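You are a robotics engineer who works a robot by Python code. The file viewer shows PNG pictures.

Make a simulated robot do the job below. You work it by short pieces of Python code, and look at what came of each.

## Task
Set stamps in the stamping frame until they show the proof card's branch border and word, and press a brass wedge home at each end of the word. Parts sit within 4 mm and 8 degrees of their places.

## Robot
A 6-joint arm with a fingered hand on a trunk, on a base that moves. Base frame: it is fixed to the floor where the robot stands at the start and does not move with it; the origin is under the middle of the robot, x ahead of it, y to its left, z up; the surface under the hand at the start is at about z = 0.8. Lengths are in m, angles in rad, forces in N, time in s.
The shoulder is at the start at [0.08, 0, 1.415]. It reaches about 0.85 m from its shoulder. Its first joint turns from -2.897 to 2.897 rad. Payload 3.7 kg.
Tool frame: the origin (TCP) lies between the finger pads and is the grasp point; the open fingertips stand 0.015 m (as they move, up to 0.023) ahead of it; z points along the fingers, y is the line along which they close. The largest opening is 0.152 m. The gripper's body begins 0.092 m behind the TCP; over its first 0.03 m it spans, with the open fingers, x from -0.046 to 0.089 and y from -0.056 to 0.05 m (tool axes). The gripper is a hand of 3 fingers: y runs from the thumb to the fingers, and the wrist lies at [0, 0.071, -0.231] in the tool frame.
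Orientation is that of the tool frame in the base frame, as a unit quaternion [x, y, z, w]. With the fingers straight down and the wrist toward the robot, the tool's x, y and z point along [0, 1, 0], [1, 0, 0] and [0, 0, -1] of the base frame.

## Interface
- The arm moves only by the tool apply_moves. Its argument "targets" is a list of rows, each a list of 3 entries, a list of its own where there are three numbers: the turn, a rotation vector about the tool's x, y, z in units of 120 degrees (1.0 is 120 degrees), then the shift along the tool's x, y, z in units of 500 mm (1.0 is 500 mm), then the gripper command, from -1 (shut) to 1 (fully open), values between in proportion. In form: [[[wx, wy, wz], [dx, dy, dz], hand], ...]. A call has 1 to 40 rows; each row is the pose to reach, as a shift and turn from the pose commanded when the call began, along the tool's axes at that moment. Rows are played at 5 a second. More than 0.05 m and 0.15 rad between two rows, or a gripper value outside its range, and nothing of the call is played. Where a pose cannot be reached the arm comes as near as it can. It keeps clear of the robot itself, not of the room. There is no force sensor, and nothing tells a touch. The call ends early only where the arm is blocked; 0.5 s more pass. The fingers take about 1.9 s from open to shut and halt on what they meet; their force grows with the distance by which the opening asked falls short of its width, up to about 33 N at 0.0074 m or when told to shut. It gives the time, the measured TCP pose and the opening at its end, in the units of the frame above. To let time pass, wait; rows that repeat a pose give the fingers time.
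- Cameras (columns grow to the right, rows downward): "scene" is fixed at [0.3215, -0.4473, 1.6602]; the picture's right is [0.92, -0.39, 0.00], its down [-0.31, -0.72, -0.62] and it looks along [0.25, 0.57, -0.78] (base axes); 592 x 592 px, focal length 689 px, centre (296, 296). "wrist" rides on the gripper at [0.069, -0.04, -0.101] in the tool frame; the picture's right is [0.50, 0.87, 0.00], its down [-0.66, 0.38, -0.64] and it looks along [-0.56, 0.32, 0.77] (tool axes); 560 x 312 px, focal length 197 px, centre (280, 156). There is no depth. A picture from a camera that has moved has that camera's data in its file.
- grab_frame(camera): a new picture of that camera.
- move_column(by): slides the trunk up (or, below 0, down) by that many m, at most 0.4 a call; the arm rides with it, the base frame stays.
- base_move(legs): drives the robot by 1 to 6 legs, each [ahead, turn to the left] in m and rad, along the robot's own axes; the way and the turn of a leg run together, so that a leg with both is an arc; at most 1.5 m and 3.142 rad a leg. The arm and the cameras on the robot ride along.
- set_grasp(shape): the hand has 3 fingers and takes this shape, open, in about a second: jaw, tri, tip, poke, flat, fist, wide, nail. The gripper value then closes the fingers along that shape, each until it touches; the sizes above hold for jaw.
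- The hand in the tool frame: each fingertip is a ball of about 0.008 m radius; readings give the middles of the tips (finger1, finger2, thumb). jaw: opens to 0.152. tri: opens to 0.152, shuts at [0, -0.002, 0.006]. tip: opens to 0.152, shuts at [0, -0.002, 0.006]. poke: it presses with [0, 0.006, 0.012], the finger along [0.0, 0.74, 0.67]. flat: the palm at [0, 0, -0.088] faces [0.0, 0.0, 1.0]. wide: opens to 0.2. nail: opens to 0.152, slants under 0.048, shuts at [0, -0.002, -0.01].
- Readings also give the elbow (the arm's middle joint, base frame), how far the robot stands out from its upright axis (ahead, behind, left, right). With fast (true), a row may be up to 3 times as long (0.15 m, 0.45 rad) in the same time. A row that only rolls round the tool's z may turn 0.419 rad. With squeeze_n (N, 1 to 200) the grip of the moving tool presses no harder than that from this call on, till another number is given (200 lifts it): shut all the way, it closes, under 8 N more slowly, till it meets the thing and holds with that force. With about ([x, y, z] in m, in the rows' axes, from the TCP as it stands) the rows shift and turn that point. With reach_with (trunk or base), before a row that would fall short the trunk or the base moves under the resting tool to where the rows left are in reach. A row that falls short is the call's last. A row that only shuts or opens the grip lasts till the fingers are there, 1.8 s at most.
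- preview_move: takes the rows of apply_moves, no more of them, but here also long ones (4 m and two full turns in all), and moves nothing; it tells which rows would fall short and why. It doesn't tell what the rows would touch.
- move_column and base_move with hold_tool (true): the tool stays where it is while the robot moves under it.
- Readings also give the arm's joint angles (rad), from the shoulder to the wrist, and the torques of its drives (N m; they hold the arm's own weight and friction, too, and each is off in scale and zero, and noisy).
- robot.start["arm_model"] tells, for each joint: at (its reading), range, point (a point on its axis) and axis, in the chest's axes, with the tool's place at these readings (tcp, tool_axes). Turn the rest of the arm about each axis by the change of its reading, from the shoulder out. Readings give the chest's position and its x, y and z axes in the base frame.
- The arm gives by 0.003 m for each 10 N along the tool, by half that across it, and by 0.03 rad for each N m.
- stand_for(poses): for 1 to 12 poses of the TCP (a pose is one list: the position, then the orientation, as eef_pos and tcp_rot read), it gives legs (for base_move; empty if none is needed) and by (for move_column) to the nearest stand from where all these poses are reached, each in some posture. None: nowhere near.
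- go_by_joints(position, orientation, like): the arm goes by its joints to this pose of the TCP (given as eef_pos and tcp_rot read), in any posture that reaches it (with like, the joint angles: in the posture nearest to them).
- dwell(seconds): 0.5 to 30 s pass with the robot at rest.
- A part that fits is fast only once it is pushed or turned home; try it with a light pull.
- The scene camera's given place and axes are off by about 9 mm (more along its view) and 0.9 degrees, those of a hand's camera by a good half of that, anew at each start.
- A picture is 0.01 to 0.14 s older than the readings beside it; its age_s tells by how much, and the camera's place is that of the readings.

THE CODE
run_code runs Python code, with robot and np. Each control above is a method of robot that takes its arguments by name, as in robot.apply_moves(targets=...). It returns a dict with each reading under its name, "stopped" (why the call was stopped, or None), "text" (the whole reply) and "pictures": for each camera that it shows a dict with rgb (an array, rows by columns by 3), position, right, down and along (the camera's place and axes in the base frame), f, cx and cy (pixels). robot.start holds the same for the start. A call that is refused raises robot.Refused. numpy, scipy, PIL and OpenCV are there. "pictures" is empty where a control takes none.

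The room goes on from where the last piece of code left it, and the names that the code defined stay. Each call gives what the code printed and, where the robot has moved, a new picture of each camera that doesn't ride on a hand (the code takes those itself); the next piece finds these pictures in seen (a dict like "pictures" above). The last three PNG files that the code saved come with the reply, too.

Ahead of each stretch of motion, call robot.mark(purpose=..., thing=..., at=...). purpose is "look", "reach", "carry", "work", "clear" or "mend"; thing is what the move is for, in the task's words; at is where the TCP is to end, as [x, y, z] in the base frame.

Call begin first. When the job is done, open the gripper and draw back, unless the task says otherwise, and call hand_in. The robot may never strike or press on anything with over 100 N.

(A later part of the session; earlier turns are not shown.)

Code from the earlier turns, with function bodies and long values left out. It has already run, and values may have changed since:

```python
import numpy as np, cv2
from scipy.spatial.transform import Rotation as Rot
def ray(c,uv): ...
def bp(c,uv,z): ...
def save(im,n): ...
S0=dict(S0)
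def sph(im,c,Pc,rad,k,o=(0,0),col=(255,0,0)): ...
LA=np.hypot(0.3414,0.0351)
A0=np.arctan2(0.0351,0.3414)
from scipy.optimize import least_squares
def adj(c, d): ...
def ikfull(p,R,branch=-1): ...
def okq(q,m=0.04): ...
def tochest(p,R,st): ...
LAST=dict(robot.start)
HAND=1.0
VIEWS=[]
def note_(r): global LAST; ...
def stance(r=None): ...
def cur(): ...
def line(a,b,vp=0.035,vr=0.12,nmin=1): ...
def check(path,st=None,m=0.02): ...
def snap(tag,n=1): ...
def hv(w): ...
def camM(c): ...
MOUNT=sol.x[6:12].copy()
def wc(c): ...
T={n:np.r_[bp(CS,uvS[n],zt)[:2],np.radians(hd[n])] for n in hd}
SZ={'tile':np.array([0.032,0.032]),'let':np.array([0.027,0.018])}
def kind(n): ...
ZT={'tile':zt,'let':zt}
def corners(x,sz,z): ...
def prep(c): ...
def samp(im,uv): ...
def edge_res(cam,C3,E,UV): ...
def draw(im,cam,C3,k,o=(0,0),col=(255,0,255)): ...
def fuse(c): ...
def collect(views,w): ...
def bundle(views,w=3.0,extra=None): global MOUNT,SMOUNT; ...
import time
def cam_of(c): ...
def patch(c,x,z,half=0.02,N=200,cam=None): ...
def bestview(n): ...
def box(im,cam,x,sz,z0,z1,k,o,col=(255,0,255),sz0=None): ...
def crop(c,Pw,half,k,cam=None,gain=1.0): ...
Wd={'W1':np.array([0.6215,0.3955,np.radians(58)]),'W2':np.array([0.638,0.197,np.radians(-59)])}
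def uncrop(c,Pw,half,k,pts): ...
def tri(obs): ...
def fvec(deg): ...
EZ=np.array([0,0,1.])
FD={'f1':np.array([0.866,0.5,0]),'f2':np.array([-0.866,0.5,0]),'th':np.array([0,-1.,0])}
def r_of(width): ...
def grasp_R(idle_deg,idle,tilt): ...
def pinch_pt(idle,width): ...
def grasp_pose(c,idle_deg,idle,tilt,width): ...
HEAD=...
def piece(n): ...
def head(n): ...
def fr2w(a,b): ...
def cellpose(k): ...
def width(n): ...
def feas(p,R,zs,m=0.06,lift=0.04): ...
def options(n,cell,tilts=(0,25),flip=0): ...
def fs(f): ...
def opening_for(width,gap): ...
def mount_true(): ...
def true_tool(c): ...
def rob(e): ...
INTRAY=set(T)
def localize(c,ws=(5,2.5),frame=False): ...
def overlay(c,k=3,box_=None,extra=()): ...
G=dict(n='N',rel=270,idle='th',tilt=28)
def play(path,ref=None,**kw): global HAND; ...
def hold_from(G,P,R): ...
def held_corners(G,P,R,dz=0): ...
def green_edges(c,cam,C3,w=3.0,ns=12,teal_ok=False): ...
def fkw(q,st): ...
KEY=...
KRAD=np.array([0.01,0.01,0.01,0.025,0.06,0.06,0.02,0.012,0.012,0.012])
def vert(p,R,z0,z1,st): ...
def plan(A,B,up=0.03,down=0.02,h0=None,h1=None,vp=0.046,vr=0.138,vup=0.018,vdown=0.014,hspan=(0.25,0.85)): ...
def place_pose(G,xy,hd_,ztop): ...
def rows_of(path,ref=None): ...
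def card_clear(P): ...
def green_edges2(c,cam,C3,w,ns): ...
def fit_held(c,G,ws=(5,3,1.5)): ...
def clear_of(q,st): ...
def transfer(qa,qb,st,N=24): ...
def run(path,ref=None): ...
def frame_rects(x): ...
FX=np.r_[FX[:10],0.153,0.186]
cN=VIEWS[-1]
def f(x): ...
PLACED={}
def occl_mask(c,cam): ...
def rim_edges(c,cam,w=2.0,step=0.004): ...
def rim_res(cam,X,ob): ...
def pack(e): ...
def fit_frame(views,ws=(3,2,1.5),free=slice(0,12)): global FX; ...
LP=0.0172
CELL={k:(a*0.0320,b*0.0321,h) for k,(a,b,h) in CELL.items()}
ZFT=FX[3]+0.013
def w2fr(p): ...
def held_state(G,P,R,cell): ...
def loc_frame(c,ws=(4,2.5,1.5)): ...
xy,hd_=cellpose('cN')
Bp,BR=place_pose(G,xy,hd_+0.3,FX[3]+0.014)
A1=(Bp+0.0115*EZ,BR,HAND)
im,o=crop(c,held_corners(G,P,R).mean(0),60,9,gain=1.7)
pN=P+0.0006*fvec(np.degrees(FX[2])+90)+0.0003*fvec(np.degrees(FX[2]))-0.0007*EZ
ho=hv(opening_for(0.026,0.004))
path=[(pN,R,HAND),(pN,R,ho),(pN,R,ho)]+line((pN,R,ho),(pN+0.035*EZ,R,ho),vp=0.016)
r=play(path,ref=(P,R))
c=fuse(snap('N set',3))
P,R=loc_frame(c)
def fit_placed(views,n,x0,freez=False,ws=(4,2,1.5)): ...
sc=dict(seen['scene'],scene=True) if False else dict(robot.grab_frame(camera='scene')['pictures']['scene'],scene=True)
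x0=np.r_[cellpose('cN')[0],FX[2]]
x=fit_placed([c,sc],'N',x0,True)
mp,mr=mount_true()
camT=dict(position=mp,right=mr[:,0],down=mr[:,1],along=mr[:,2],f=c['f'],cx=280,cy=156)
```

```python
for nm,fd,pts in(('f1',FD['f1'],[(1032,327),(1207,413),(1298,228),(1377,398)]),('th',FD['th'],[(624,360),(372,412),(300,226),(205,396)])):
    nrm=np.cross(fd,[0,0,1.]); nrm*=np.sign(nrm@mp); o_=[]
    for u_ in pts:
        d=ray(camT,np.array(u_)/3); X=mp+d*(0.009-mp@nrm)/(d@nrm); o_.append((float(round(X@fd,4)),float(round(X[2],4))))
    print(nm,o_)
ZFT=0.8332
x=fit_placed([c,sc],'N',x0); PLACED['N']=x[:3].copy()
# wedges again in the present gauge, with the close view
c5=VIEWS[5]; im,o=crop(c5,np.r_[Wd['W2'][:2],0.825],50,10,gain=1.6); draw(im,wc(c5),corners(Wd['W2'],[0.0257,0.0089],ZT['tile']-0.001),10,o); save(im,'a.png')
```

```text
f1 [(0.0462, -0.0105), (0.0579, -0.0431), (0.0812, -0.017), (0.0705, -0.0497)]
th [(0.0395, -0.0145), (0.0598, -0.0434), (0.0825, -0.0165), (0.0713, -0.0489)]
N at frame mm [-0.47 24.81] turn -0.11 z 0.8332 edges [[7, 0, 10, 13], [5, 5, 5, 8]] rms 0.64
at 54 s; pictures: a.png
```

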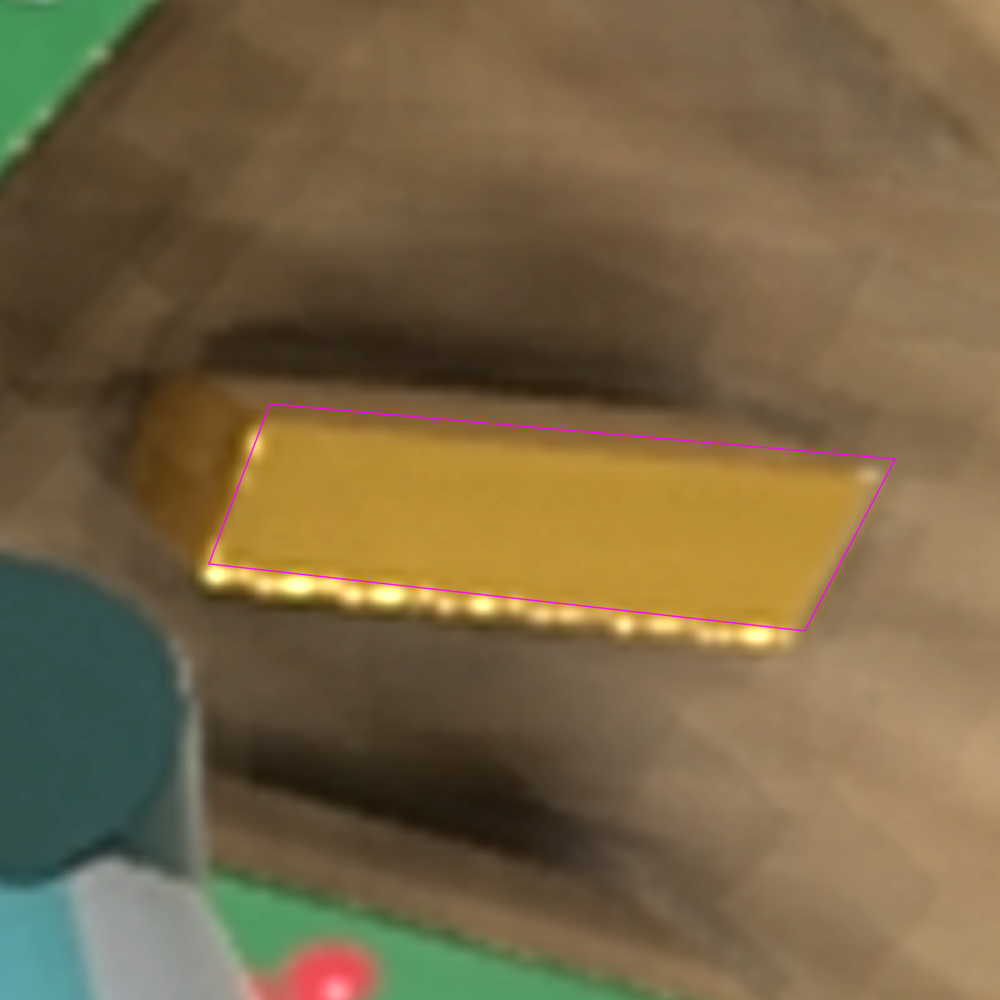

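```python
def uncrop2(o,k,pts): return np.array(o)+np.array(pts,float)/k
q_=bp(wc(c5),uncrop2(o,10,[(252,420),(878,466),(790,648),(200,585)]),ZT['tile']-0.0008)
print(q_.round(4),np.linalg.norm(q_[0]-q_[1]),np.linalg.norm(q_[1]-q_[2]),np.linalg.norm(q_[2]-q_[3]),np.linalg.norm(q_[3]-q_[0]))
dW=q_.mean(0)[:2]-Wd['W2'][:2]; print(dW)
Wd['W2'][:2]+=dW
SZ['wed']=np.array([0.0257,0.009]); ZT['wed']=ZT['tile']-0.0008
def kind(n): return 'wed' if n[0]=='W' else 'let' if n in 'NOEL' else 'tile'
def finger_pts(r):
    out=[]
    for k,d in FD.items():
        a=d*r+[0,0,0.0065]; sl=np.radians(28 if k=='th' else 45); b=a+0.023*(d*np.sin(sl)-EZ*np.cos(sl)); m=d*(0.036+0.78*r)+[0,0,-0.043]
        out+=[a+(b-a)*t for t in (0,.15,.3,.45,.6,.8,1)]+[b+(m-b)*t for t in(.35,.7,1)]
    return np.array(out)
FRAD=np.tile([0.0085]*7+[0.0085,0.009,0.011],3)
def boxd(Pw,x,sz,ztop):
    c_,s_=np.cos(x[2]),np.sin(x[2]); d=Pw[:,:2]-x[:2]
    q=np.stack([np.abs(d[:,0]*c_+d[:,1]*s_)-sz[0]/2,np.abs(-d[:,0]*s_+d[:,1]*c_)-sz[1]/2,Pw[:,2]-ztop],1)
    return np.linalg.norm(np.maximum(q,0),axis=1)+np.minimum(q.max(1),0)
def clr(p,R,rs,obst):
    Pw=np.vstack([p+finger_pts(r)@R.T for r in rs]); rad=np.tile(FRAD,len(rs))
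    return {k:float((boxd(Pw,*o_)-rad).min()) for k,o_ in obst.items()}
def cellbox(k):
    xy,h=cellpose(k); return (np.r_[xy,FX[2]],SZ['let']+0.0004 if k[0]=='c' else SZ['wed'] if k[0]=='w' else SZ['tile']+0.0004,ZFT)
TRAYOB={n:(piece(n),SZ[kind(n)]+0.0004,ZT[kind(n)]) for n in list(T)+list(Wd) if n!='N'}
CELLOB={k:cellbox(k) for k in CELL}
DEPTH=0.003
def gposes(n,cell,rel,idle,tilt,off,flip=0):
    cp,ch=cellpose(cell); h=head(n)+flip
    a=grasp_pose(np.r_[piece(n)[:2],ZT[kind(n)]-DEPTH]+off*fvec(h+rel),h+rel,idle,tilt,width(n))
    b=grasp_pose(np.r_[cp,ZFT+0.0008-DEPTH]+off*fvec(ch+rel),ch+rel,idle,tilt,width(n))
    return a,b
ST=stance(); ZS=ST[3]+np.arange(-4,6)*0.02
def feasq(p,R,zs,m=0.05,lift=0.04):
    st=ST[:3]+(zs,); q0_=None
    for dz in (0,lift):
        q=ikfull(*tochest(p+dz*EZ,R,st))
        if not okq(q,m) or q[3]<0.55 or q[5]>-0.4: return None
        if zs+LA*np.sin(q[1]-np.pi/2+A0)<0.905: return None
        if q0_ is None: q0_=q
    return q0_
def cardok(p,R): return min(card_clear(k)-r_ for k,r_ in zip(p+KEY@R.T,KRAD))>0.02
TYP={'B':['T2','D2','L1','R2'],'F':['L2','R1'],'P':['T1','T3','D1','D3'],'C':['TL','TR','BL','BR'],'W':['wL','wR']}
TODO=[n for n in T if n[0] in 'BFPC']+['O','E','L','W1','W2']
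CAND={}; t0=time.time()
for n in TODO:
    CAND[n]=[]
    for cell in (['c'+n] if n in 'OEL' else TYP[n[0]]):
        for flip in ((0,180) if n[0] in 'OW' else (0,)):
            for rel in ((90,270) if kind(n)!='tile' else (0,90,180,270)):
                for idle in FD:
                    for tilt in (0,12,20,27):
                        a,b=gposes(n,cell,rel,idle,tilt,0,flip)
                        if not(cardok(*a) and cardok(*b)): continue
                        fa=[feasq(*a,z) for z in ZS]
                        if all(q is None for q in fa): continue
                        fb=[feasq(*b,z) for z in ZS]
                        if all(q is None for q in fb): continue
                        for off in ((0,) if kind(n)!='tile' else (-0.007,-0.004,0,0.004,0.007)):
                            a,b=gposes(n,cell,rel,idle,tilt,off,flip); w=width(n)
                            ca=clr(*a,(r_of(w)-0.0015,r_of(w+0.006)),{k:v for k,v in TRAYOB.items() if k!=n})
                            cb=clr(*b,(r_of(w)-0.0015,r_of(w+0.003)),{k:v for k,v in CELLOB.items() if k!=cell})
                            CAND[n].append(dict(n=n,cell=cell,flip=flip,rel=rel,idle=idle,tilt=tilt,off=off,fa=fa,fb=fb,ca={k:v for k,v in ca.items() if v<0.004},cb={k:v for k,v in cb.items() if v<0.003}))
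print(time.time()-t0,{n:len(v) for n,v in CAND.items()})
```

```text
[[0.6362 0.2115 0.8284]
 [0.6492 0.1894 0.8284]
 [0.6411 0.1845 0.8284]
 [0.6284 0.2066 0.8284]] 0.025690686761185227 0.009439860066121969 0.025473116153575715 0.009210394010436053
[-0.00093147 -0.00010421]
26.44841766357422 {'B1': 75, 'C1': 95, 'F1': 65, 'C2': 160, 'F2': 120, 'C3': 225, 'B2': 275, 'P1': 240, 'P2': 260, 'B3': 255, 'P3': 280, 'B4': 260, 'C4': 220, 'P4': 195, 'O': 8, 'E': 1, 'L': 6, 'W1': 18, 'W2': 32}
at 54 s; pictures: none, as the robot has not moved
```

```python
NB={'T1':('TL','T2'),'T2':('T1','T3'),'T3':('T2','TR'),'D1':('BL','D2'),'D2':('D1','D3'),'D3':('D2','BR'),'L1':('TL','L2'),'L2':('L1','BL'),'R1':('TR','R2'),'R2':('R1','BR')}
def prepc():
    for n in CAND:
        for c_ in CAND[n]:
            c_['za']=[i for i,q in enumerate(c_['fa']) if q is not None]; c_['zb']=[i for i,q in enumerate(c_['fb']) if q is not None]
            c_['qa']=c_['fa'][c_['za'][len(c_['za'])//2]][6]; c_['qb']=c_['fb'][c_['zb'][len(c_['zb'])//2]][6]
            c_['base']=abs(c_['off'])*1e3*0.25+(0.03*c_['tilt'] if c_['idle']=='f2' else 0.005*c_['tilt'])+max(1.5,abs(c_['qa']-c_['qb'])*1.4)
prepc()
def search(rem,filled,q7,zi,letters,beam=400):
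    states=[(0.,frozenset(rem),frozenset(filled),q7,zi,())]
    for step in range(len(rem)):
        nxt={}
        for cost,rem_,fil,q7_,zi_,hist in states:
            nextlet=[l for l in letters if l in rem_][:1]
            for n in rem_:
                if n in letters and n not in nextlet: continue
                if n[0]=='W' and any(m[0]!='W' for m in rem_): continue
                best={}
                for c_ in CAND[n]:
                    if c_['cell'] in fil: continue
                    ca=min([v for k,v in c_['ca'].items() if k in rem_ or k[0]=='S']+[0.004])
                    if ca<0.0008: continue
                    cb=min([v for k,v in c_['cb'].items() if k in fil]+[0.003])
                    if cb<-0.0045: continue
                    k_=cost+c_['base']+max(0,0.003-ca)*1500+max(0,0.002-cb)*1200+max(1.5,abs(q7_-c_['qa'])*1.4)
                    if c_['cell'] in NB and all(m in fil for m in NB[c_['cell']]): k_+=0.5
                    both=[i for i in c_['za'] if i in c_['zb']]
                    if zi_ in both: opts=[(zi_,zi_,0)]
                    else:
                        opts=[(z,z,2+0.15*abs(z-zi_)) for z in both]
                        if zi_ in c_['za']: opts+=[(zi_,z,2.5+0.15*abs(z-zi_)) for z in c_['zb']]
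                        elif not both:
                            za=min(c_['za'],key=lambda z:abs(z-zi_)); opts+=[(za,z,4.5+0.15*abs(z-za)+0.15*abs(za-zi_)) for z in c_['zb']]
                    for za,zb,cz in opts:
                        key=(rem_-{n},fil|{c_['cell']},c_['qb']>0,zb)
                        if key not in nxt or nxt[key][0]>k_+cz: nxt[key]=(k_+cz,key[0],key[1],c_['qb'],zb,hist+((c_,za,zb,ca,cb),))
        def hcost(s_):
            # look-ahead: best that is still possible for what is left
            t=0
            for n in s_[1]:
                t+=HB(n,s_[2])
            return s_[0]+t
        L_=sorted(nxt.values(),key=hcost); states=L_[:beam]
        if not states: print('dead at',step); return None
    return states[0]
from functools import lru_cache
@lru_cache(None)
def CB(n,cell,fil):
    b=99
    for c_ in CAND[n]:
        if c_['cell']!=cell: continue
        cb=min([v for k,v in c_['cb'].items() if k in fil]+[0.003])
        if cb>=-0.0045: b=min(b,c_['base']+max(0,0.002-cb)*1200)
    return b
NEAR={k:frozenset(m for m in CELL if m!=k and np.hypot(CELL[k][0]-CELL[m][0],CELL[k][1]-CELL[m][1])<0.07) for k in CELL}
LET=frozenset(['cN','cO','cE','cL'])
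def HB(n,fil):
    if n[0]=='W': return 0
    cells=['c'+n] if n in 'OEL' else [k for k in TYP[n[0]] if k not in fil]
    v=[CB(n,k,(fil if n in 'OEL' else fil|LET)&NEAR[k]) for k in cells]
    return 0.6*min(v)+0.4*min(max(v),20)+(30 if max(v)>90 and n[0]!='C' and n[0]!='F' and n!='B1' else 0)
def showplan(s):
    print('cost %.1f'%s[0])
    for c_,za,zb,ca,cb in s[5]: print('%-3s-> %-3s flip %3d rel %3d idle %s tilt %2d off %2.0f  q7 %.1f -> %.1f trunk %.2f %.2f  clear %.1f %.1f'%(c_['n'],c_['cell'],c_['flip'],c_['rel'],c_['idle'],c_['tilt'],c_['off']*1e3,c_['qa'],c_['qb'],ZS[za],ZS[zb],ca*1e3,cb*1e3))
t0=time.time(); best=search(TODO,['cN'],-2.3,4,['O','E','L'],beam=250); print(time.time()-t0)
if best: showplan(best)
```

```text
21.971315622329712
cost 157.9
P1 -> D3  flip   0 rel 270 idle th tilt 27 off  0  q7 -2.1 -> 2.0 trunk 1.24 1.24  clear 4.0 3.0
C1 -> BL  flip   0 rel 180 idle f1 tilt  0 off  0  q7 2.9 -> 1.8 trunk 1.24 1.30  clear 3.6 3.0
B4 -> L1  flip   0 rel  90 idle f2 tilt  0 off -7  q7 1.7 -> 2.9 trunk 1.30 1.30  clear 4.0 3.0
B2 -> D2  flip   0 rel 180 idle f1 tilt 20 off  0  q7 2.8 -> 1.6 trunk 1.30 1.30  clear 2.9 2.2
C3 -> BR  flip   0 rel  90 idle f1 tilt 20 off  0  q7 0.9 -> 1.6 trunk 1.30 1.30  clear 3.1 3.0
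P4 -> T3  flip   0 rel   0 idle th tilt 27 off  0  q7 2.0 -> -2.1 trunk 1.30 1.30  clear 4.0 3.0
F1 -> L2  flip   0 rel   0 idle th tilt 20 off -7  q7 -1.9 -> 2.2 trunk 1.26 1.26  clear 4.0 2.2
B3 -> T2  flip   0 rel   0 idle f1 tilt 20 off  7  q7 2.7 -> 1.8 trunk 1.26 1.26  clear 1.3 2.2
P2 -> D1  flip   0 rel   0 idle f2 tilt 20 off  0  q7 2.4 -> 2.8 trunk 1.26 1.26  clear 2.5 -1.1
O  -> cO  flip 180 rel 270 idle th tilt 12 off  0  q7 2.2 -> -2.3 trunk 1.26 1.26  clear 3.5 -3.6
C4 -> TL  flip   0 rel   0 idle th tilt 27 off  0  q7 -1.5 -> 2.1 trunk 1.26 1.26  clear 4.0 3.0
E  -> cE  flip   0 rel 270 idle th tilt  0 off  0  q7 1.4 -> -2.4 trunk 1.20 1.20  clear 4.0 -2.8
C2 -> TR  flip   0 rel   0 idle th tilt  0 off  0  q7 -2.7 -> -2.3 trunk 1.20 1.20  clear 4.0 3.0
F2 -> R1  flip   0 rel 180 idle th tilt 27 off  0  q7 -1.7 -> 1.9 trunk 1.20 1.20  clear 4.0 2.8
B1 -> R2  flip   0 rel 180 idle th tilt 20 off  4  q7 2.3 -> 2.0 trunk 1.20 1.20  clear 2.5 2.2
L  -> cL  flip   0 rel 270 idle f1 tilt 20 off  0  q7 2.9 -> 1.7 trunk 1.20 1.20  clear 4.0 -4.2
P3 -> T1  flip   0 rel 180 idle f2 tilt 12 off -7  q7 2.2 -> 2.9 trunk 1.32 1.32  clear 3.5 -3.5
W1 -> wL  flip   0 rel 270 idle f1 tilt 12 off  0  q7 2.0 -> 1.8 trunk 1.32 1.32  clear 4.0 -4.0
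W2 -> wR  flip 180 rel  90 idle f2 tilt 12 off  0  q7 1.6 -> 2.7 trunk 1.32 1.32  clear 4.0 -4.0
at 54 s; pictures: none, as the robot has not moved
```

```python
def search(rem,filled,q7,zi,letters,beam=400,wcb=2500):
    states=[(0.,frozenset(rem),frozenset(filled),q7,zi,())]
    for step in range(len(rem)):
        nxt={}
        for cost,rem_,fil,q7_,zi_,hist in states:
            left=[l for l in letters if l in rem_]; nextlet=left[:1]
            for n in rem_:
                if n in letters and n not in nextlet: continue
                if n[0]=='W' and any(m[0]!='W' for m in rem_): continue
                for c_ in CAND[n]:
                    if c_['cell'] in fil: continue
                    if left and n not in letters and c_['cell'] not in('TL','TR','BL','BR'): continue
                    ca=min([v for k,v in c_['ca'].items() if k in rem_ or k[0]=='S']+[0.004])
                    if ca<0.0008: continue
                    cb=min([v for k,v in c_['cb'].items() if k in fil]+[0.003])
                    if cb<(0.0015 if n in letters else -0.0045): continue
                    k_=cost+c_['base']+max(0,0.003-ca)*2000+max(0,0.002-cb)*wcb+max(1.5,abs(q7_-c_['qa'])*1.4)
                    if c_['cell'] in NB and all(m in fil for m in NB[c_['cell']]): k_+=0.5
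                    both=[i for i in c_['za'] if i in c_['zb']]
                    if zi_ in both: opts=[(zi_,zi_,0)]
                    else:
                        opts=[(z,z,2+0.15*abs(z-zi_)) for z in both]
                        if zi_ in c_['za']: opts+=[(zi_,z,2.5+0.15*abs(z-zi_)) for z in c_['zb']]
                        elif not both:
                            za=min(c_['za'],key=lambda z:abs(z-zi_)); opts+=[(za,z,4.5+0.15*abs(z-za)+0.15*abs(za-zi_)) for z in c_['zb']]
                    for za,zb,cz in opts:
                        key=(rem_-{n},fil|{c_['cell']},c_['qb']>0,zb)
                        if key not in nxt or nxt[key][0]>k_+cz: nxt[key]=(k_+cz,key[0],key[1],c_['qb'],zb,hist+((c_,za,zb,ca,cb),))
        states=sorted(nxt.values(),key=lambda s_:s_[0]+HC(s_[1],s_[2]))[:beam]
        if not states: print('dead at',step); return None
    return states[0]
@lru_cache(None)
def CB(n,cell,fil):
    b=60
    for c_ in CAND[n]:
        if c_['cell']!=cell: continue
        cb=min([v for k,v in c_['cb'].items() if k in fil]+[0.003])
        if cb>=-0.0045: b=min(b,c_['base']+max(0,0.002-cb)*2500)
    return b
from itertools import permutations
@lru_cache(None)
def HT(ns,cells,fil):
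    return min(sum(CB(n,k,fil&NEAR[k]) for n,k in zip(ns,pm)) for pm in permutations(cells))
@lru_cache(None)
def HC(rem,fil):
    t=sum(CB(n,'c'+n,frozenset()) for n in rem if n in 'OEL')
    for ty in 'BFPC':
        ns=tuple(sorted(n for n in rem if n[0]==ty))
        if ns: t+=HT(ns,tuple(k for k in TYP[ty] if k not in fil),fil|LET)
    return t
for letters in (['O','E','L'],['O','L','E'],['E','O','L'],['L','E','O']):
    t0=time.time(); b=search(TODO,['cN'],-2.3,4,letters,beam=500); print(letters,time.time()-t0)
    if b: showplan(b)
    if letters==['O','E','L']: best=b
```

```text
dead at 4
['O', 'E', 'L'] 1.9949002265930176
dead at 4
['O', 'L', 'E'] 1.8446035385131836
dead at 5
['E', 'O', 'L'] 2.0717079639434814
dead at 5
['L', 'E', 'O'] 1.5844757556915283
at 54 s; pictures: none, as the robot has not moved
```

```python
import inspect
@lru_cache(None)
def CBL(n,fil):
    b=500
    for c_ in CAND[n]:
        if min([v for k,v in c_['cb'].items() if k in fil]+[0.003])>=0.001: b=min(b,c_['base'])
    return b
@lru_cache(None)
def HC(rem,fil):
    t=sum(CBL(n,fil) for n in rem if n in 'OEL')
    for ty in 'BFPC':
        ns=tuple(sorted(n for n in rem if n[0]==ty))
        if ns: t+=HT(ns,tuple(k for k in TYP[ty] if k not in fil),fil|LET)
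    return t
def search(rem,filled,q7,zi,letters,beam=400,wcb=2500,first=None):
    states=[(0.,frozenset(rem),frozenset(filled),q7,zi,())]
    for step in range(len(rem)):
        nxt={}
        for cost,rem_,fil,q7_,zi_,hist in states:
            nextlet=[l for l in letters if l in rem_][:1]
            for n in rem_:
                if n in letters and n not in nextlet: continue
                if first and step==0 and n not in first: continue
                if n[0]=='W' and any(m[0]!='W' for m in rem_): continue
                for c_ in CAND[n]:
                    if c_['cell'] in fil: continue
                    ca=min([v for k,v in c_['ca'].items() if k in rem_ or k[0]=='S']+[0.004])
                    if ca<0.0008: continue
                    cb=min([v for k,v in c_['cb'].items() if k in fil]+[0.003])
                    if cb<(0.001 if n in letters else -0.0045): continue
                    k_=cost+c_['base']+max(0,0.003-ca)*2000+max(0,0.002-cb)*wcb+max(1.5,abs(q7_-c_['qa'])*1.4)
                    if c_['cell'] in NB and all(m in fil for m in NB[c_['cell']]): k_+=0.5
                    both=[i for i in c_['za'] if i in c_['zb']]
                    if zi_ in both: opts=[(zi_,zi_,0)]
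                    else:
                        opts=[(z,z,2+0.15*abs(z-zi_)) for z in both]
                        if zi_ in c_['za']: opts+=[(zi_,z,2.5+0.15*abs(z-zi_)) for z in c_['zb']]
                        elif not both:
                            za=min(c_['za'],key=lambda z:abs(z-zi_)); opts+=[(za,z,4.5+0.15*abs(z-za)+0.15*abs(za-zi_)) for z in c_['zb']]
                    for za,zb,cz in opts:
                        key=(rem_-{n},fil|{c_['cell']},c_['qb']>0,zb)
                        if key not in nxt or nxt[key][0]>k_+cz: nxt[key]=(k_+cz,key[0],key[1],c_['qb'],zb,hist+((c_,za,zb,ca,cb),))
        states=sorted(nxt.values(),key=lambda s_:s_[0]+HC(s_[1],s_[2]))[:beam]
        if not states: print('dead at',step); return None
    return states[0]
for n in 'OEL':
    for c_ in CAND[n]: print(n,c_['flip'],c_['rel'],c_['idle'],c_['tilt'],c_['za'],c_['zb'],{k:round(v*1e3,1) for k,v in c_['ca'].items()},{k:round(v*1e3,1) for k,v in c_['cb'].items()})
BEST={}
for letters in (['O','E','L'],['E','O','L'],['E','L','O']):
    t0=time.time(); b=search(TODO,['cN'],-2.3,4,letters,beam=600); print(letters,time.time()-t0)
    if b: showplan(b); BEST[''.join(letters)]=b
```

```text
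O 0 90 f2 0 [4, 5, 6, 7, 8, 9] [0, 1, 2, 3, 4, 5, 6, 7, 8, 9] {'P2': -0.8, 'C4': 1.5} {'T2': -0.8, 'D2': -2.8, 'L2': -8.2, 'L1': -8.2, 'cN': 0.8, 'wL': -8.8}
O 0 90 f2 12 [4, 5, 6, 7, 8, 9] [2, 3, 4, 5, 6, 7, 8, 9] {'P2': -0.6, 'C4': 3.5} {'T2': -1.0, 'D2': -3.6, 'L2': -2.7, 'L1': -2.7, 'cN': 1.3, 'wL': -3.9}
O 0 90 f2 20 [3, 4, 5, 6, 7, 8, 9] [3, 4, 5, 6, 7, 8, 9] {'P2': -0.5} {'T2': -1.2, 'D2': -4.2, 'L2': 2.6, 'L1': 2.6, 'cN': 1.9, 'cE': 2.8, 'wL': 0.8}
O 0 90 f2 27 [3, 4, 5, 6, 7, 8, 9] [3, 4, 5, 6, 7, 8] {'P2': -0.5} {'T2': -1.7, 'D2': -4.8, 'cN': 1.8, 'cE': 2.6}
O 180 270 th 0 [1, 2, 3, 4, 5, 6, 7, 8, 9] [0, 1, 2, 3, 4, 5, 6, 7, 8, 9] {'P2': -2.5, 'C4': 1.8} {'T1': -1.9, 'T2': -2.8, 'D2': -2.8, 'D1': -1.9, 'cE': 0.8, 'cL': -11.2, 'wR': -4.8}
O 180 270 th 12 [2, 3, 4, 5, 6, 7, 8, 9] [1, 2, 3, 4, 5, 6, 7, 8, 9] {'P2': -2.7, 'C4': 3.5} {'T1': -3.2, 'T2': -3.6, 'D2': -3.6, 'D1': -3.2, 'cE': 1.3, 'cL': -3.9, 'wR': -0.5}
O 180 270 th 20 [3, 4, 5, 6, 7, 8, 9] [2, 3, 4, 5, 6, 7, 8, 9] {'P2': -3.2} {'T1': -4.0, 'T2': -4.2, 'D2': -4.2, 'D1': -4.0, 'cE': 1.9, 'cL': 0.8}
O 180 270 th 27 [4, 5, 6, 7, 8, 9] [3, 4, 5, 6, 7, 8, 9] {'P2': -3.5} {'T1': -4.8, 'T2': -4.6, 'D2': -4.6, 'D1': -4.8, 'cE': 1.8}
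E 0 270 th 0 [2] [0, 1, 2, 3, 4, 5, 6, 7, 8, 9] {'B2': 2.2} {'T2': -2.8, 'R1': -8.1, 'R2': -8.1, 'D2': -2.8, 'cL': 0.8, 'wR': -8.8}
L 0 90 f2 0 [3, 4, 5, 6, 7, 8, 9] [0, 1, 2, 3, 4, 5, 6, 7, 8, 9] {'B4': 3.2} {'T3': -0.8, 'D3': -2.8, 'cN': -6.3, 'cO': -11.2, 'cE': 0.8}
L 0 90 f2 12 [3, 4, 5, 6, 7, 8, 9] [0, 1, 2, 3, 4, 5, 6, 7, 8, 9] {'B4': 1.5} {'T3': -1.0, 'D3': -3.6, 'cN': -0.6, 'cO': -3.9, 'cE': 1.3}
L 0 90 f2 20 [3, 4, 5, 6, 7, 8, 9] [0, 1, 2, 3, 4, 5, 6, 7, 8] {'B4': -0.0} {'T3': -1.2, 'D3': -4.2, 'cO': 0.8, 'cE': 1.9}
L 0 90 f2 27 [4, 5, 6, 7, 8, 9] [0, 1, 2, 3, 4, 5] {'B4': -1.4} {'T3': -1.7, 'BR': 2.3, 'D3': -4.8, 'cE': 1.8, 'wR': 2.9}
L 0 270 f1 20 [2] [1, 2, 3, 4, 5, 6, 7, 8, 9] {} {'T2': -0.1, 'T3': -1.2, 'R1': 0.8, 'R2': 0.8, 'D3': -4.2, 'D2': -3.6, 'cE': 2.8, 'wR': 2.1}
L 0 270 f1 27 [2, 3] [0, 1, 2, 3, 4, 5, 6, 7, 8, 9] {} {'T2': -1.0, 'T3': -1.7, 'D3': -4.8, 'D2': -4.7, 'cE': 2.6, 'wR': 2.1}
dead at 15
['O', 'E', 'L'] 26.253543376922607
['E', 'O', 'L'] 26.968585968017578
cost 224.5
E  -> cE  flip   0 rel 270 idle th tilt  0 off  0  q7 1.4 -> -2.4 trunk 1.20 1.20  clear 2.2 3.0
C1 -> BL  flip   0 rel 270 idle th tilt  0 off  4  q7 -2.7 -> 2.3 trunk 1.20 1.20  clear 4.0 3.0
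B4 -> L1  flip   0 rel  90 idle f2 tilt  0 off -7  q7 1.7 -> 2.9 trunk 1.30 1.30  clear 4.0 3.0
F1 -> R1  flip   0 rel  90 idle th tilt 20 off  0  q7 2.2 -> -2.2 trunk 1.30 1.30  clear 3.6 3.0
F2 -> L2  flip   0 rel   0 idle f2 tilt 20 off -7  q7 -2.9 -> -1.8 trunk 1.30 1.30  clear 3.0 2.2
C4 -> BR  flip   0 rel 270 idle f1 tilt  0 off  0  q7 -2.2 -> -1.5 trunk 1.30 1.30  clear 4.0 3.0
C2 -> TL  flip   0 rel   0 idle th tilt 27 off  0  q7 -2.4 -> 2.1 trunk 1.30 1.30  clear 4.0 3.0
P1 -> T1  flip   0 rel   0 idle th tilt  0 off -4  q7 2.3 -> -2.3 trunk 1.30 1.30  clear 4.0 -0.5
B3 -> R2  flip   0 rel 180 idle f2 tilt 27 off  0  q7 -2.5 -> -1.9 trunk 1.30 1.30  clear 4.0 3.0
P2 -> D1  flip   0 rel 180 idle f1 tilt  0 off  7  q7 1.2 -> 1.7 trunk 1.30 1.30  clear 4.0 -0.6
O  -> cO  flip   0 rel  90 idle f2 tilt 20 off  0  q7 -1.9 -> 2.8 trunk 1.30 1.30  clear 4.0 1.9
L  -> cL  flip   0 rel 270 idle f1 tilt 27 off  0  q7 2.9 -> 1.7 trunk 1.22 1.22  clear 4.0 2.6
B1 -> T2  flip   0 rel   0 idle f1 tilt  0 off -7  q7 -2.5 -> 1.8 trunk 1.22 1.22  clear 3.2 -2.7
B2 -> D2  flip   0 rel 180 idle f1 tilt 12 off  0  q7 2.8 -> 1.6 trunk 1.32 1.32  clear 4.0 -0.9
C3 -> TR  flip   0 rel  90 idle f2 tilt 20 off  0  q7 -0.9 -> -1.8 trunk 1.32 1.32  clear 4.0 3.0
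P4 -> D3  flip   0 rel   0 idle f2 tilt 20 off  0  q7 -1.9 -> 2.7 trunk 1.32 1.32  clear 4.0 -0.7
P3 -> T3  flip   0 rel 180 idle f2 tilt 12 off -7  q7 2.2 -> 2.8 trunk 1.32 1.32  clear 3.5 -3.5
W1 -> wL  flip   0 rel 270 idle f1 tilt 12 off  0  q7 2.0 -> 1.8 trunk 1.32 1.32  clear 4.0 -4.0
W2 -> wR  flip 180 rel  90 idle f2 tilt 12 off  0  q7 1.6 -> 2.7 trunk 1.32 1.32  clear 4.0 -4.0
['E', 'L', 'O'] 41.609344244003296
cost 218.6
C4 -> BR  flip   0 rel 180 idle f2 tilt  0 off  0  q7 -2.6 -> -2.0 trunk 1.24 1.24  clear 4.0 3.0
E  -> cE  flip   0 rel 270 idle th tilt  0 off  0  q7 1.4 -> -2.4 trunk 1.20 1.20  clear 2.2 3.0
C1 -> BL  flip   0 rel 270 idle th tilt  0 off  4  q7 -2.7 -> 2.3 trunk 1.20 1.20  clear 4.0 3.0
L  -> cL  flip   0 rel 270 idle f1 tilt 20 off  0  q7 2.9 -> 1.7 trunk 1.20 1.20  clear 4.0 2.8
B4 -> L1  flip   0 rel  90 idle f2 tilt  0 off  0  q7 1.7 -> 2.9 trunk 1.30 1.30  clear 4.0 3.0
F1 -> R1  flip   0 rel  90 idle th tilt 20 off  0  q7 2.2 -> -2.2 trunk 1.30 1.30  clear 3.6 3.0
F2 -> L2  flip   0 rel   0 idle f2 tilt 20 off -7  q7 -2.9 -> -1.8 trunk 1.30 1.30  clear 3.0 2.2
C2 -> TL  flip   0 rel   0 idle th tilt 27 off  0  q7 -2.4 -> 2.1 trunk 1.30 1.30  clear 4.0 3.0
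P1 -> T1  flip   0 rel   0 idle th tilt  0 off -4  q7 2.3 -> -2.3 trunk 1.30 1.30  clear 4.0 -0.5
P4 -> D1  flip   0 rel   0 idle f2 tilt 20 off  0  q7 -1.9 -> 2.8 trunk 1.30 1.30  clear 4.0 -1.1
B3 -> R2  flip   0 rel 180 idle th tilt 27 off -7  q7 1.7 -> 1.9 trunk 1.30 1.30  clear 4.0 3.0
P2 -> D3  flip   0 rel   0 idle f2 tilt 20 off -4  q7 2.4 -> 2.7 trunk 1.30 1.30  clear 3.4 -0.6
O  -> cO  flip   0 rel  90 idle f2 tilt 20 off  0  q7 -1.9 -> 2.8 trunk 1.30 1.30  clear 4.0 1.9
B2 -> D2  flip   0 rel 180 idle f1 tilt 20 off  0  q7 2.8 -> 1.6 trunk 1.30 1.30  clear 2.9 -1.1
C3 -> TR  flip   0 rel  90 idle f2 tilt 20 off  0  q7 -0.9 -> -1.8 trunk 1.30 1.30  clear 4.0 3.0
B1 -> T2  flip   0 rel   0 idle f1 tilt  0 off -7  q7 -2.5 -> 1.8 trunk 1.24 1.24  clear 3.2 -2.7
P3 -> T3  flip   0 rel 180 idle f2 tilt 12 off -7  q7 2.2 -> 2.8 trunk 1.24 1.24  clear 3.5 -3.5
W1 -> wL  flip   0 rel 270 idle f1 tilt 12 off  0  q7 2.0 -> 1.8 trunk 1.24 1.24  clear 4.0 -4.0
W2 -> wR  flip 180 rel  90 idle f2 tilt 12 off  0  q7 1.6 -> 2.7 trunk 1.32 1.32  clear 4.0 -4.0
at 54 s; pictures: none, as the robot has not moved
```

```python
for c_ in CAND['O']:
    if c_['flip']==0: c_['ca']['P2']+=0.0018
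CB.cache_clear(); HT.cache_clear(); HC.cache_clear()
t0=time.time(); best=search(TODO,['cN'],-2.3,4,['O','E','L'],beam=1500,first=['O']); print(time.time()-t0); showplan(best)
```

```text
111.6142852306366
cost 194.4
O  -> cO  flip   0 rel  90 idle f2 tilt 20 off  0  q7 -1.9 -> 2.8 trunk 1.24 1.24  clear 1.3 1.9
B2 -> L1  flip   0 rel  90 idle f2 tilt 20 off  0  q7 2.4 -> 2.8 trunk 1.24 1.32  clear 3.8 3.0
C3 -> BR  flip   0 rel  90 idle f1 tilt 12 off  0  q7 0.9 -> 1.5 trunk 1.32 1.32  clear 4.0 3.0
E  -> cE  flip   0 rel 270 idle th tilt  0 off  0  q7 1.4 -> -2.4 trunk 1.20 1.20  clear 4.0 3.0
F2 -> R1  flip   0 rel  90 idle f1 tilt 20 off -4  q7 -2.4 -> 1.6 trunk 1.20 1.20  clear 3.2 3.0
B1 -> R2  flip   0 rel 180 idle th tilt 20 off  7  q7 2.3 -> 2.0 trunk 1.20 1.20  clear 4.0 2.1
L  -> cL  flip   0 rel 270 idle f1 tilt 27 off  0  q7 2.9 -> 1.7 trunk 1.20 1.20  clear 4.0 2.6
C2 -> TR  flip   0 rel  90 idle th tilt 12 off  0  q7 1.8 -> 2.1 trunk 1.20 1.20  clear 4.0 3.0
B4 -> D2  flip   0 rel 270 idle th tilt 27 off  0  q7 2.5 -> 2.0 trunk 1.26 1.26  clear 4.0 3.0
C4 -> BL  flip   0 rel 270 idle f2 tilt 27 off  0  q7 2.1 -> -1.9 trunk 1.26 1.26  clear 4.0 3.0
C1 -> TL  flip   0 rel   0 idle f2 tilt 20 off -4  q7 -2.1 -> -1.7 trunk 1.26 1.26  clear 3.0 3.0
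P4 -> D3  flip   0 rel   0 idle f2 tilt 20 off  0  q7 -1.9 -> 2.7 trunk 1.26 1.26  clear 4.0 -0.7
P1 -> T1  flip   0 rel   0 idle th tilt  0 off -4  q7 2.3 -> -2.3 trunk 1.26 1.26  clear 4.0 -0.5
F1 -> L2  flip   0 rel   0 idle th tilt 27 off -7  q7 -1.8 -> 2.0 trunk 1.26 1.26  clear 4.0 3.0
P3 -> T3  flip   0 rel 180 idle f2 tilt  0 off -7  q7 2.2 -> 2.8 trunk 1.26 1.26  clear 3.3 -2.1
B3 -> T2  flip   0 rel   0 idle f1 tilt 12 off  0  q7 2.7 -> 1.8 trunk 1.26 1.26  clear 4.0 -3.5
P2 -> D1  flip   0 rel   0 idle f2 tilt 20 off  0  q7 2.4 -> 2.8 trunk 1.26 1.26  clear 3.7 -1.1
W1 -> wL  flip   0 rel 270 idle f1 tilt 12 off  0  q7 2.0 -> 1.8 trunk 1.26 1.26  clear 4.0 -4.0
W2 -> wR  flip 180 rel  90 idle f2 tilt 12 off  0  q7 1.6 -> 2.7 trunk 1.32 1.32  clear 4.0 -4.0
at 54 s; pictures: none, as the robot has not moved
```

```python
def refit_tray(c,n,ws=(3,1.5)):
    x0=piece(n).copy(); x=x0.copy(); cam=wc(c); k=kind(n)
    for w in ws:
        e=green_edges2(c,cam,corners(x,SZ[k],ZT[k]),w,20)
        if len(e)<6: print(n,'not seen well'); return x0
        E=np.array([a for a,_ in e]); UV=np.array([b for _,b in e])
        s=least_squares(lambda y: np.r_[rob(edge_res(cam,corners(y,SZ[k],ZT[k]),E,UV)/0.3),(y-x0)/[0.0002,0.0002,0.008]],x,x_scale=0.001); x=s.x
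    print(n,'refit mm',((x-x0)[:2]*1e3).round(2),'deg %.2f'%np.degrees(x[2]-x0[2]),'edges',np.bincount(E,minlength=4),'rms %.2f'%np.sqrt(np.mean(s.fun**2)))
    return x
def setG(n,cell,rel,idle,tilt,off=0,flip=0,gap=0.003,shift=(0,0),depth=DEPTH):
    global G
    if flip: HEAD[n]+=flip
    G=dict(n=n,cell=cell,rel=rel,idle=idle,tilt=tilt,off=off,gap=gap,shift=np.r_[shift,0.],depth=depth); return G
def pick_pose():
    n=G['n']; h=head(n)
    return grasp_pose(np.r_[piece(n)[:2],ZT[kind(n)]-G['depth']]+G['off']*fvec(h+G['rel']),h+G['rel'],G['idle'],G['tilt'],width(n))
def L3(p): return [round(float(v),4) for v in p]
def playlong(path,ref=None):
    if len(path)<=40: return play(path,ref)
    raise RuntimeError('too long %d'%len(path))
NAME={'B':'berry stamp','F':'leaf stamp','P':'twig stamp','C':'corner stamp','W':'brass wedge'}
def label(n): return 'stamp '+n if n in 'NOEL' else NAME[n[0]]
def at_hover():
    c=fuse(snap(G['n']+' hover',2)); P,R=localize(c); gp,gR=pick_pose()
    if G['n'] in T: T[G['n']]=refit_tray(c,G['n'])
    print('hover offset mm',((P-gp)*1e3).round(1),'rot',Rot.from_matrix(R@gR.T).as_rotvec().round(4))
    save(overlay(c,3,(60,0,500,260),extra=[corners(Wd[w],SZ['wed'],ZT['wed']) for w in Wd]),'a.png'); return c
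def approach(up=0.005,pre=()):
    gp,gR=pick_pose(); ho=hv(opening_for(width(G['n']),G['gap']))
    path,bad=plan(cur(),(gp+G['shift']+0.022*EZ,gR),up=up,down=0.012,h1=ho)
    assert not bad
    robot.mark(purpose='reach',thing=label(G['n']),at=L3(gp))
    r=playlong(path); assert r['stopped'] is None
    return at_hover()
def grip(sq=0.003):
    n=G['n']; P,R=true_tool(VIEWS[-1]); gp,gR=pick_pose(); hg=hv(opening_for(width(n),0)-sq); s=G['shift']
    path=line((P,R,HAND),(gp+s,gR,HAND),vp=0.010)+[(gp+s*0.5,gR,HAND),(gp,gR,hg),(gp,gR,hg)]
    r=play(path,ref=(P,R)); INTRAY.discard(n)
    c=fuse(snap(n+' grip',2)); P,R=localize(c); print('grip err mm',((P-gp)*1e3).round(1),Rot.from_matrix(R@gR.T).as_rotvec().round(4))
    hold_from(G,P,R); G['H0']=G['H']
    if n[0]!='W': G['H']=G['H0']=fit_held(c,G)
    C=held_corners(G,P,R); im,o=crop(c,C.mean(0),60,7,gain=1.4); draw(im,wc(c),C,7,o); save(im,'b.png'); return c
setG('O','cO',90,'f2',20,gap=0.0027,shift=-0.0009*fvec(head('O'))[:2])
c=approach()
```

```text
plan rows 15 card 0.059 low(mid) 0.830 elbow 0.934 bad [] qend [-0.25  0.43  0.    1.85 -0.42 -1.82 -2.  ]
t 57.2 stopped None pos [0.5847 0.3735 0.8593] yaw 134.05 z [ 0.102  0.329 -0.939] w 0.0397 tips [[0.0246, 0.0142, 0.0063], [-0.0241, 0.0135, 0.0063], [-0.0003, -0.0279, 0.0059]] q [-0.25, 0.44, 0.0, 1.848, -0.421, -1.824, -1.991] chest [0.0705, 0.1737, 1.2365]
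localize n 287 rms 0.44 d [-0.0005  0.0005  0.0012 -0.0021  0.0004  0.0003]
O refit mm [-0.01  0.05] deg -0.36 edges [13  9 19 12] rms 0.43
hover offset mm [ 1.   2.9 23.3] rot [ 0.0043  0.001  -0.0048]
at 57 s; pictures: scene, a.png
```

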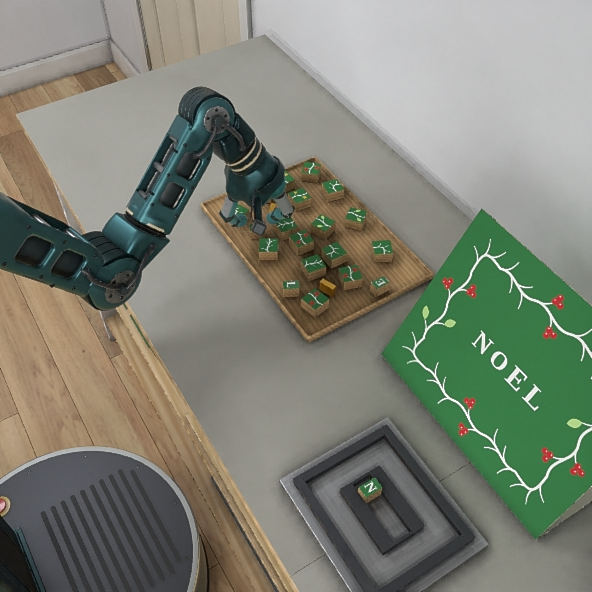

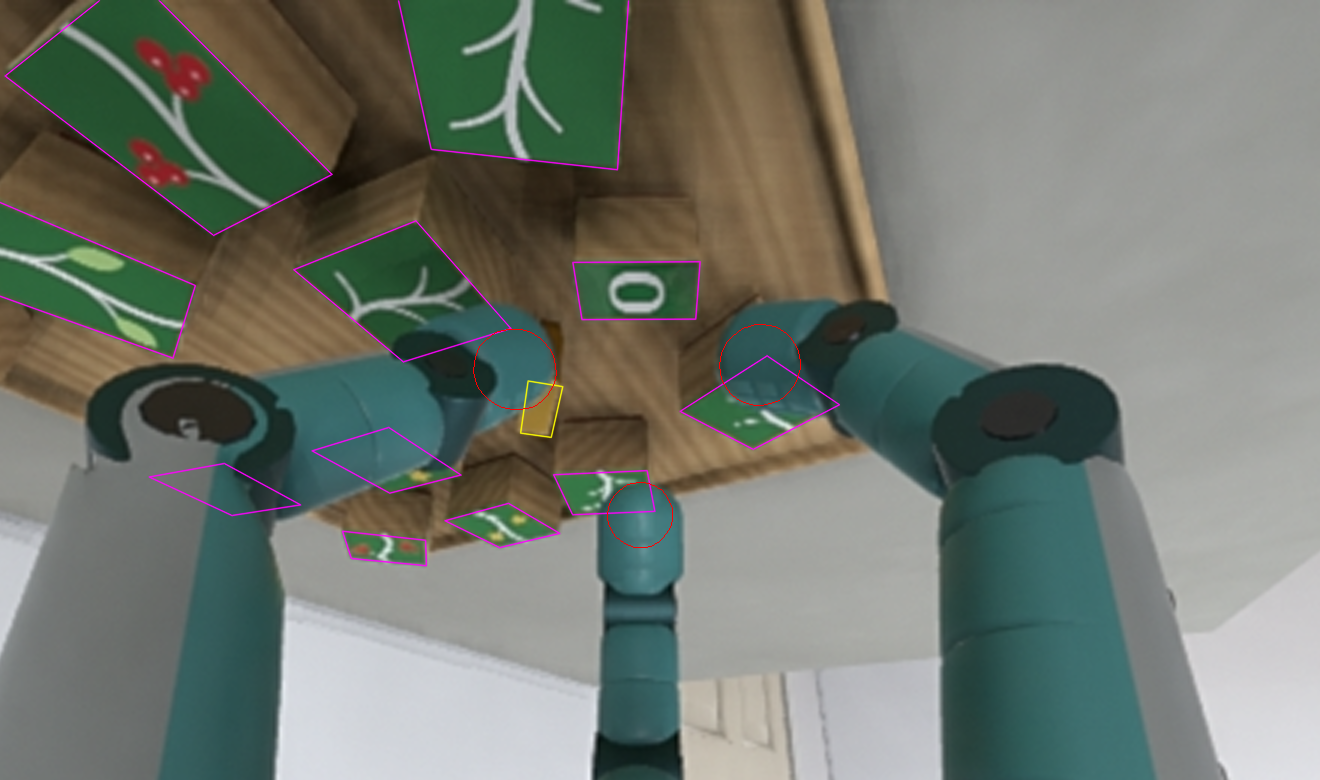

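```python
CMD=true_tool(VIEWS[-1])
def play(path,ref=None,**kw):
    """ref None: absolute move from the tracked commanded pose; else a move relative to the measured pose ref"""
    global HAND,CMD
    ref=ref or CMD
    r=note_(robot.apply_moves(targets=rows_of(path,ref),**kw)); HAND=path[-1][2]
    p1=CMD[0]+CMD[1]@(ref[1].T@(path[-1][0]-ref[0])); R1=CMD[1]@ref[1].T@path[-1][1]
    P,R=cur(); e=Rot.from_matrix(R1.T@R).as_rotvec(); a=0.2 if r['stopped'] is None else 1.0
    print('t %.1f'%r['clock'],'stopped',r['stopped'],'lag mm',((P-p1)*1e3).round(1),e.round(3),'w',r['grip_width'],'q',r['joint angles'],'chest z',r['chest position'][2])
    CMD=(p1+a*(P-p1),R1@Rot.from_rotvec(a*e).as_matrix()); return r
def descend(A,B,h,steps):
    """rows from A down to B; the sideways error and the turn are gone after the first row"""
    dz=A[0][2]-B[0][2]; return [(B[0]+dz*s*EZ,B[1],h) for s in steps]
def grip(sq=0.003):
    n=G['n']; P,R=true_tool(VIEWS[-1]); gp,gR=pick_pose(); hg=hv(opening_for(width(n),0)-sq); s=G['shift']
    path=descend((P,R),(gp+s,gR),HAND,(0.8,0.45,0.15,0))+[(gp+s*0.5,gR,HAND),(gp,gR,hg),(gp,gR,hg)]
    r=play(path,ref=(P,R)); INTRAY.discard(n)
    c=fuse(snap(n+' grip',2)); P,R=localize(c); print('grip err mm',((P-gp)*1e3).round(1),Rot.from_matrix(R@gR.T).as_rotvec().round(4),'tips',r['fingertips'])
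    hold_from(G,P,R); G['H0']=G['H']
    if n[0]!='W': G['H']=fit_held(c,G)
    C=held_corners(G,P,R); im,o=crop(c,C.mean(0),60,7,gain=1.4); draw(im,wc(c),C,7,o); save(im,'b.png'); return c
c=grip()
```

```text
t 59.3 stopped None lag mm [ 0.4 -2.8  1.4] [-0.003 -0.001 -0.001] w 0.0292 q [-0.243, 0.401, 0.0, 1.813, -0.41, -1.756, -1.967] chest z 1.2365
localize n 272 rms 0.47 d [ 0.0002  0.0003  0.0015 -0.0011  0.0004 -0.0011]
grip err mm [ 1.1 -0.8  0.3] [0.0045 0.0002 0.0017] tips [[0.0192, 0.0108, 0.0049], [-0.0119, 0.0062, 0.0028], [0.0009, -0.0224, 0.0048]]
held: edges [14  9 23 10] shift mm [ 0.94  3.52 -0.  ] turn deg [ 0.53  0.19 -0.16] rms 0.64
at 59 s; pictures: scene, b.png
```

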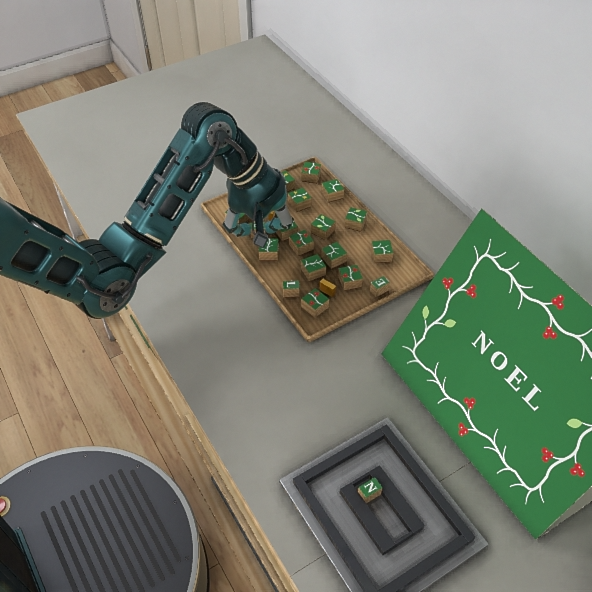

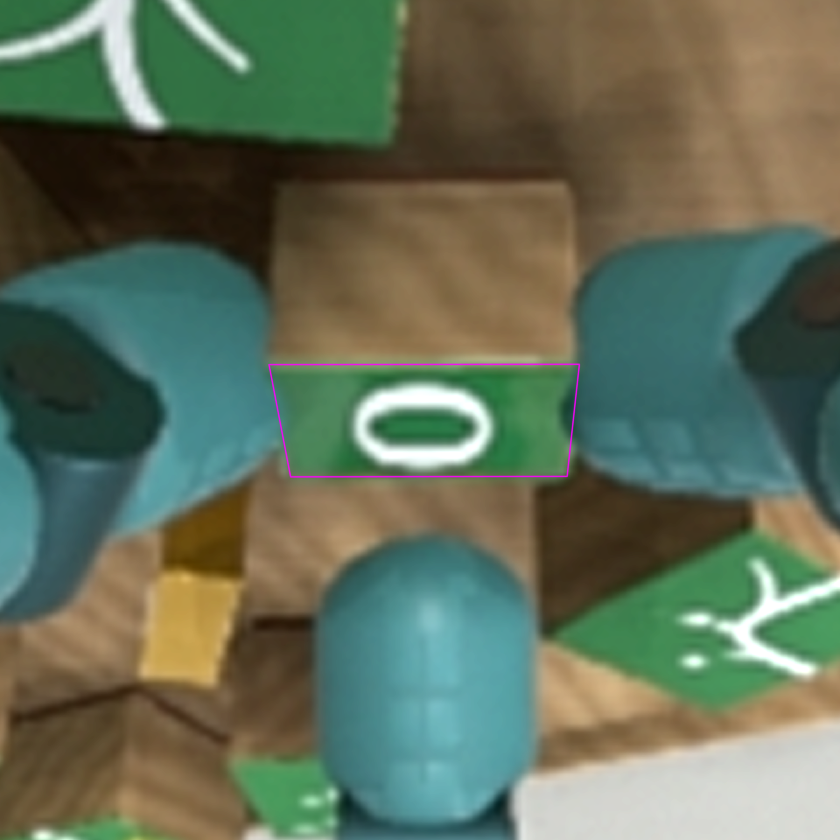

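```python
c0=VIEWS[-1]
c=fuse(snap('O grip2',2)); P,R=localize(c)
ims=[]
for cc in (VIEWS[-3],c):
    Pc,Rc=true_tool(cc); C=held_corners(G,P,R); im,o=crop(cc,C.mean(0),55,7,gain=1.4)
    box(im,wc(cc),T['O'],SZ['let']+0.0004,ZT['let']-0.020,ZT['let'],7,o)
    for t in cc['tips']: sph(im,wc(cc),Pc+Rc@t,0.008,7,o)
    ims.append(im[:769,:769])
save(np.hstack(ims),'a.png')
print([ (P+R@np.array(t)).round(4) for t in LAST['fingertips']], T['O'], ZT['let'])
print(LAST['text'])
sc=dict(robot.grab_frame(camera='scene')['pictures']['scene'],scene=True)
im,o=crop(sc,np.r_[T['O'][:2],0.83],40,12,gain=1.4); box(im,cam_of(sc),T['O'],SZ['let'],ZT['let']-0.02,ZT['let'],12,o); save(im,'b.png')
```

```text
localize n 272 rms 0.48 d [ 0.0002  0.0003  0.0015 -0.0012  0.0005 -0.001 ]
[array([0.5649, 0.368 , 0.8276]), array([0.5903, 0.3834, 0.838 ]), array([0.6009, 0.3559, 0.8274])] [ 0.58176539  0.36258978 -0.30661434] 0.8288990676908978
clock: 59.3
eef_pos: [0.585, 0.3687, 0.8371]
tcp_rot: [-0.357, 0.918, 0.137, 0.109]
grip_width: 0.0292
shape: jaw
fingertips: [[0.0192, 0.0108, 0.0049], [-0.0119, 0.0062, 0.0028], [0.0009, -0.0224, 0.0048]]
joint angles: [-0.243, 0.401, 0.0, 1.813, -0.41, -1.756, -1.967]
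joint torques: [-0.74, 11.34, -0.39, 4.35, -0.21, 0.4, -0.15]
elbow: [0.3033, 0.251, 0.9391]
joints allow a turn about the tool's z of: [0.349, -1.047]
trunk travel left (down, up): [-0.596, 0.244]
robot x, y, heading: [0.0732, 0.1744, 0.167]
stands out: [0.58, 0.268, 0.304, 0.304]
chest position: [0.0704, 0.1736, 1.2365]
chest axes: [[0.9862, 0.1656, 0.0], [-0.1656, 0.9862, 0.0], [0.0, 0.0, 1.0]]
at 59 s; pictures: a.png, b.png
```

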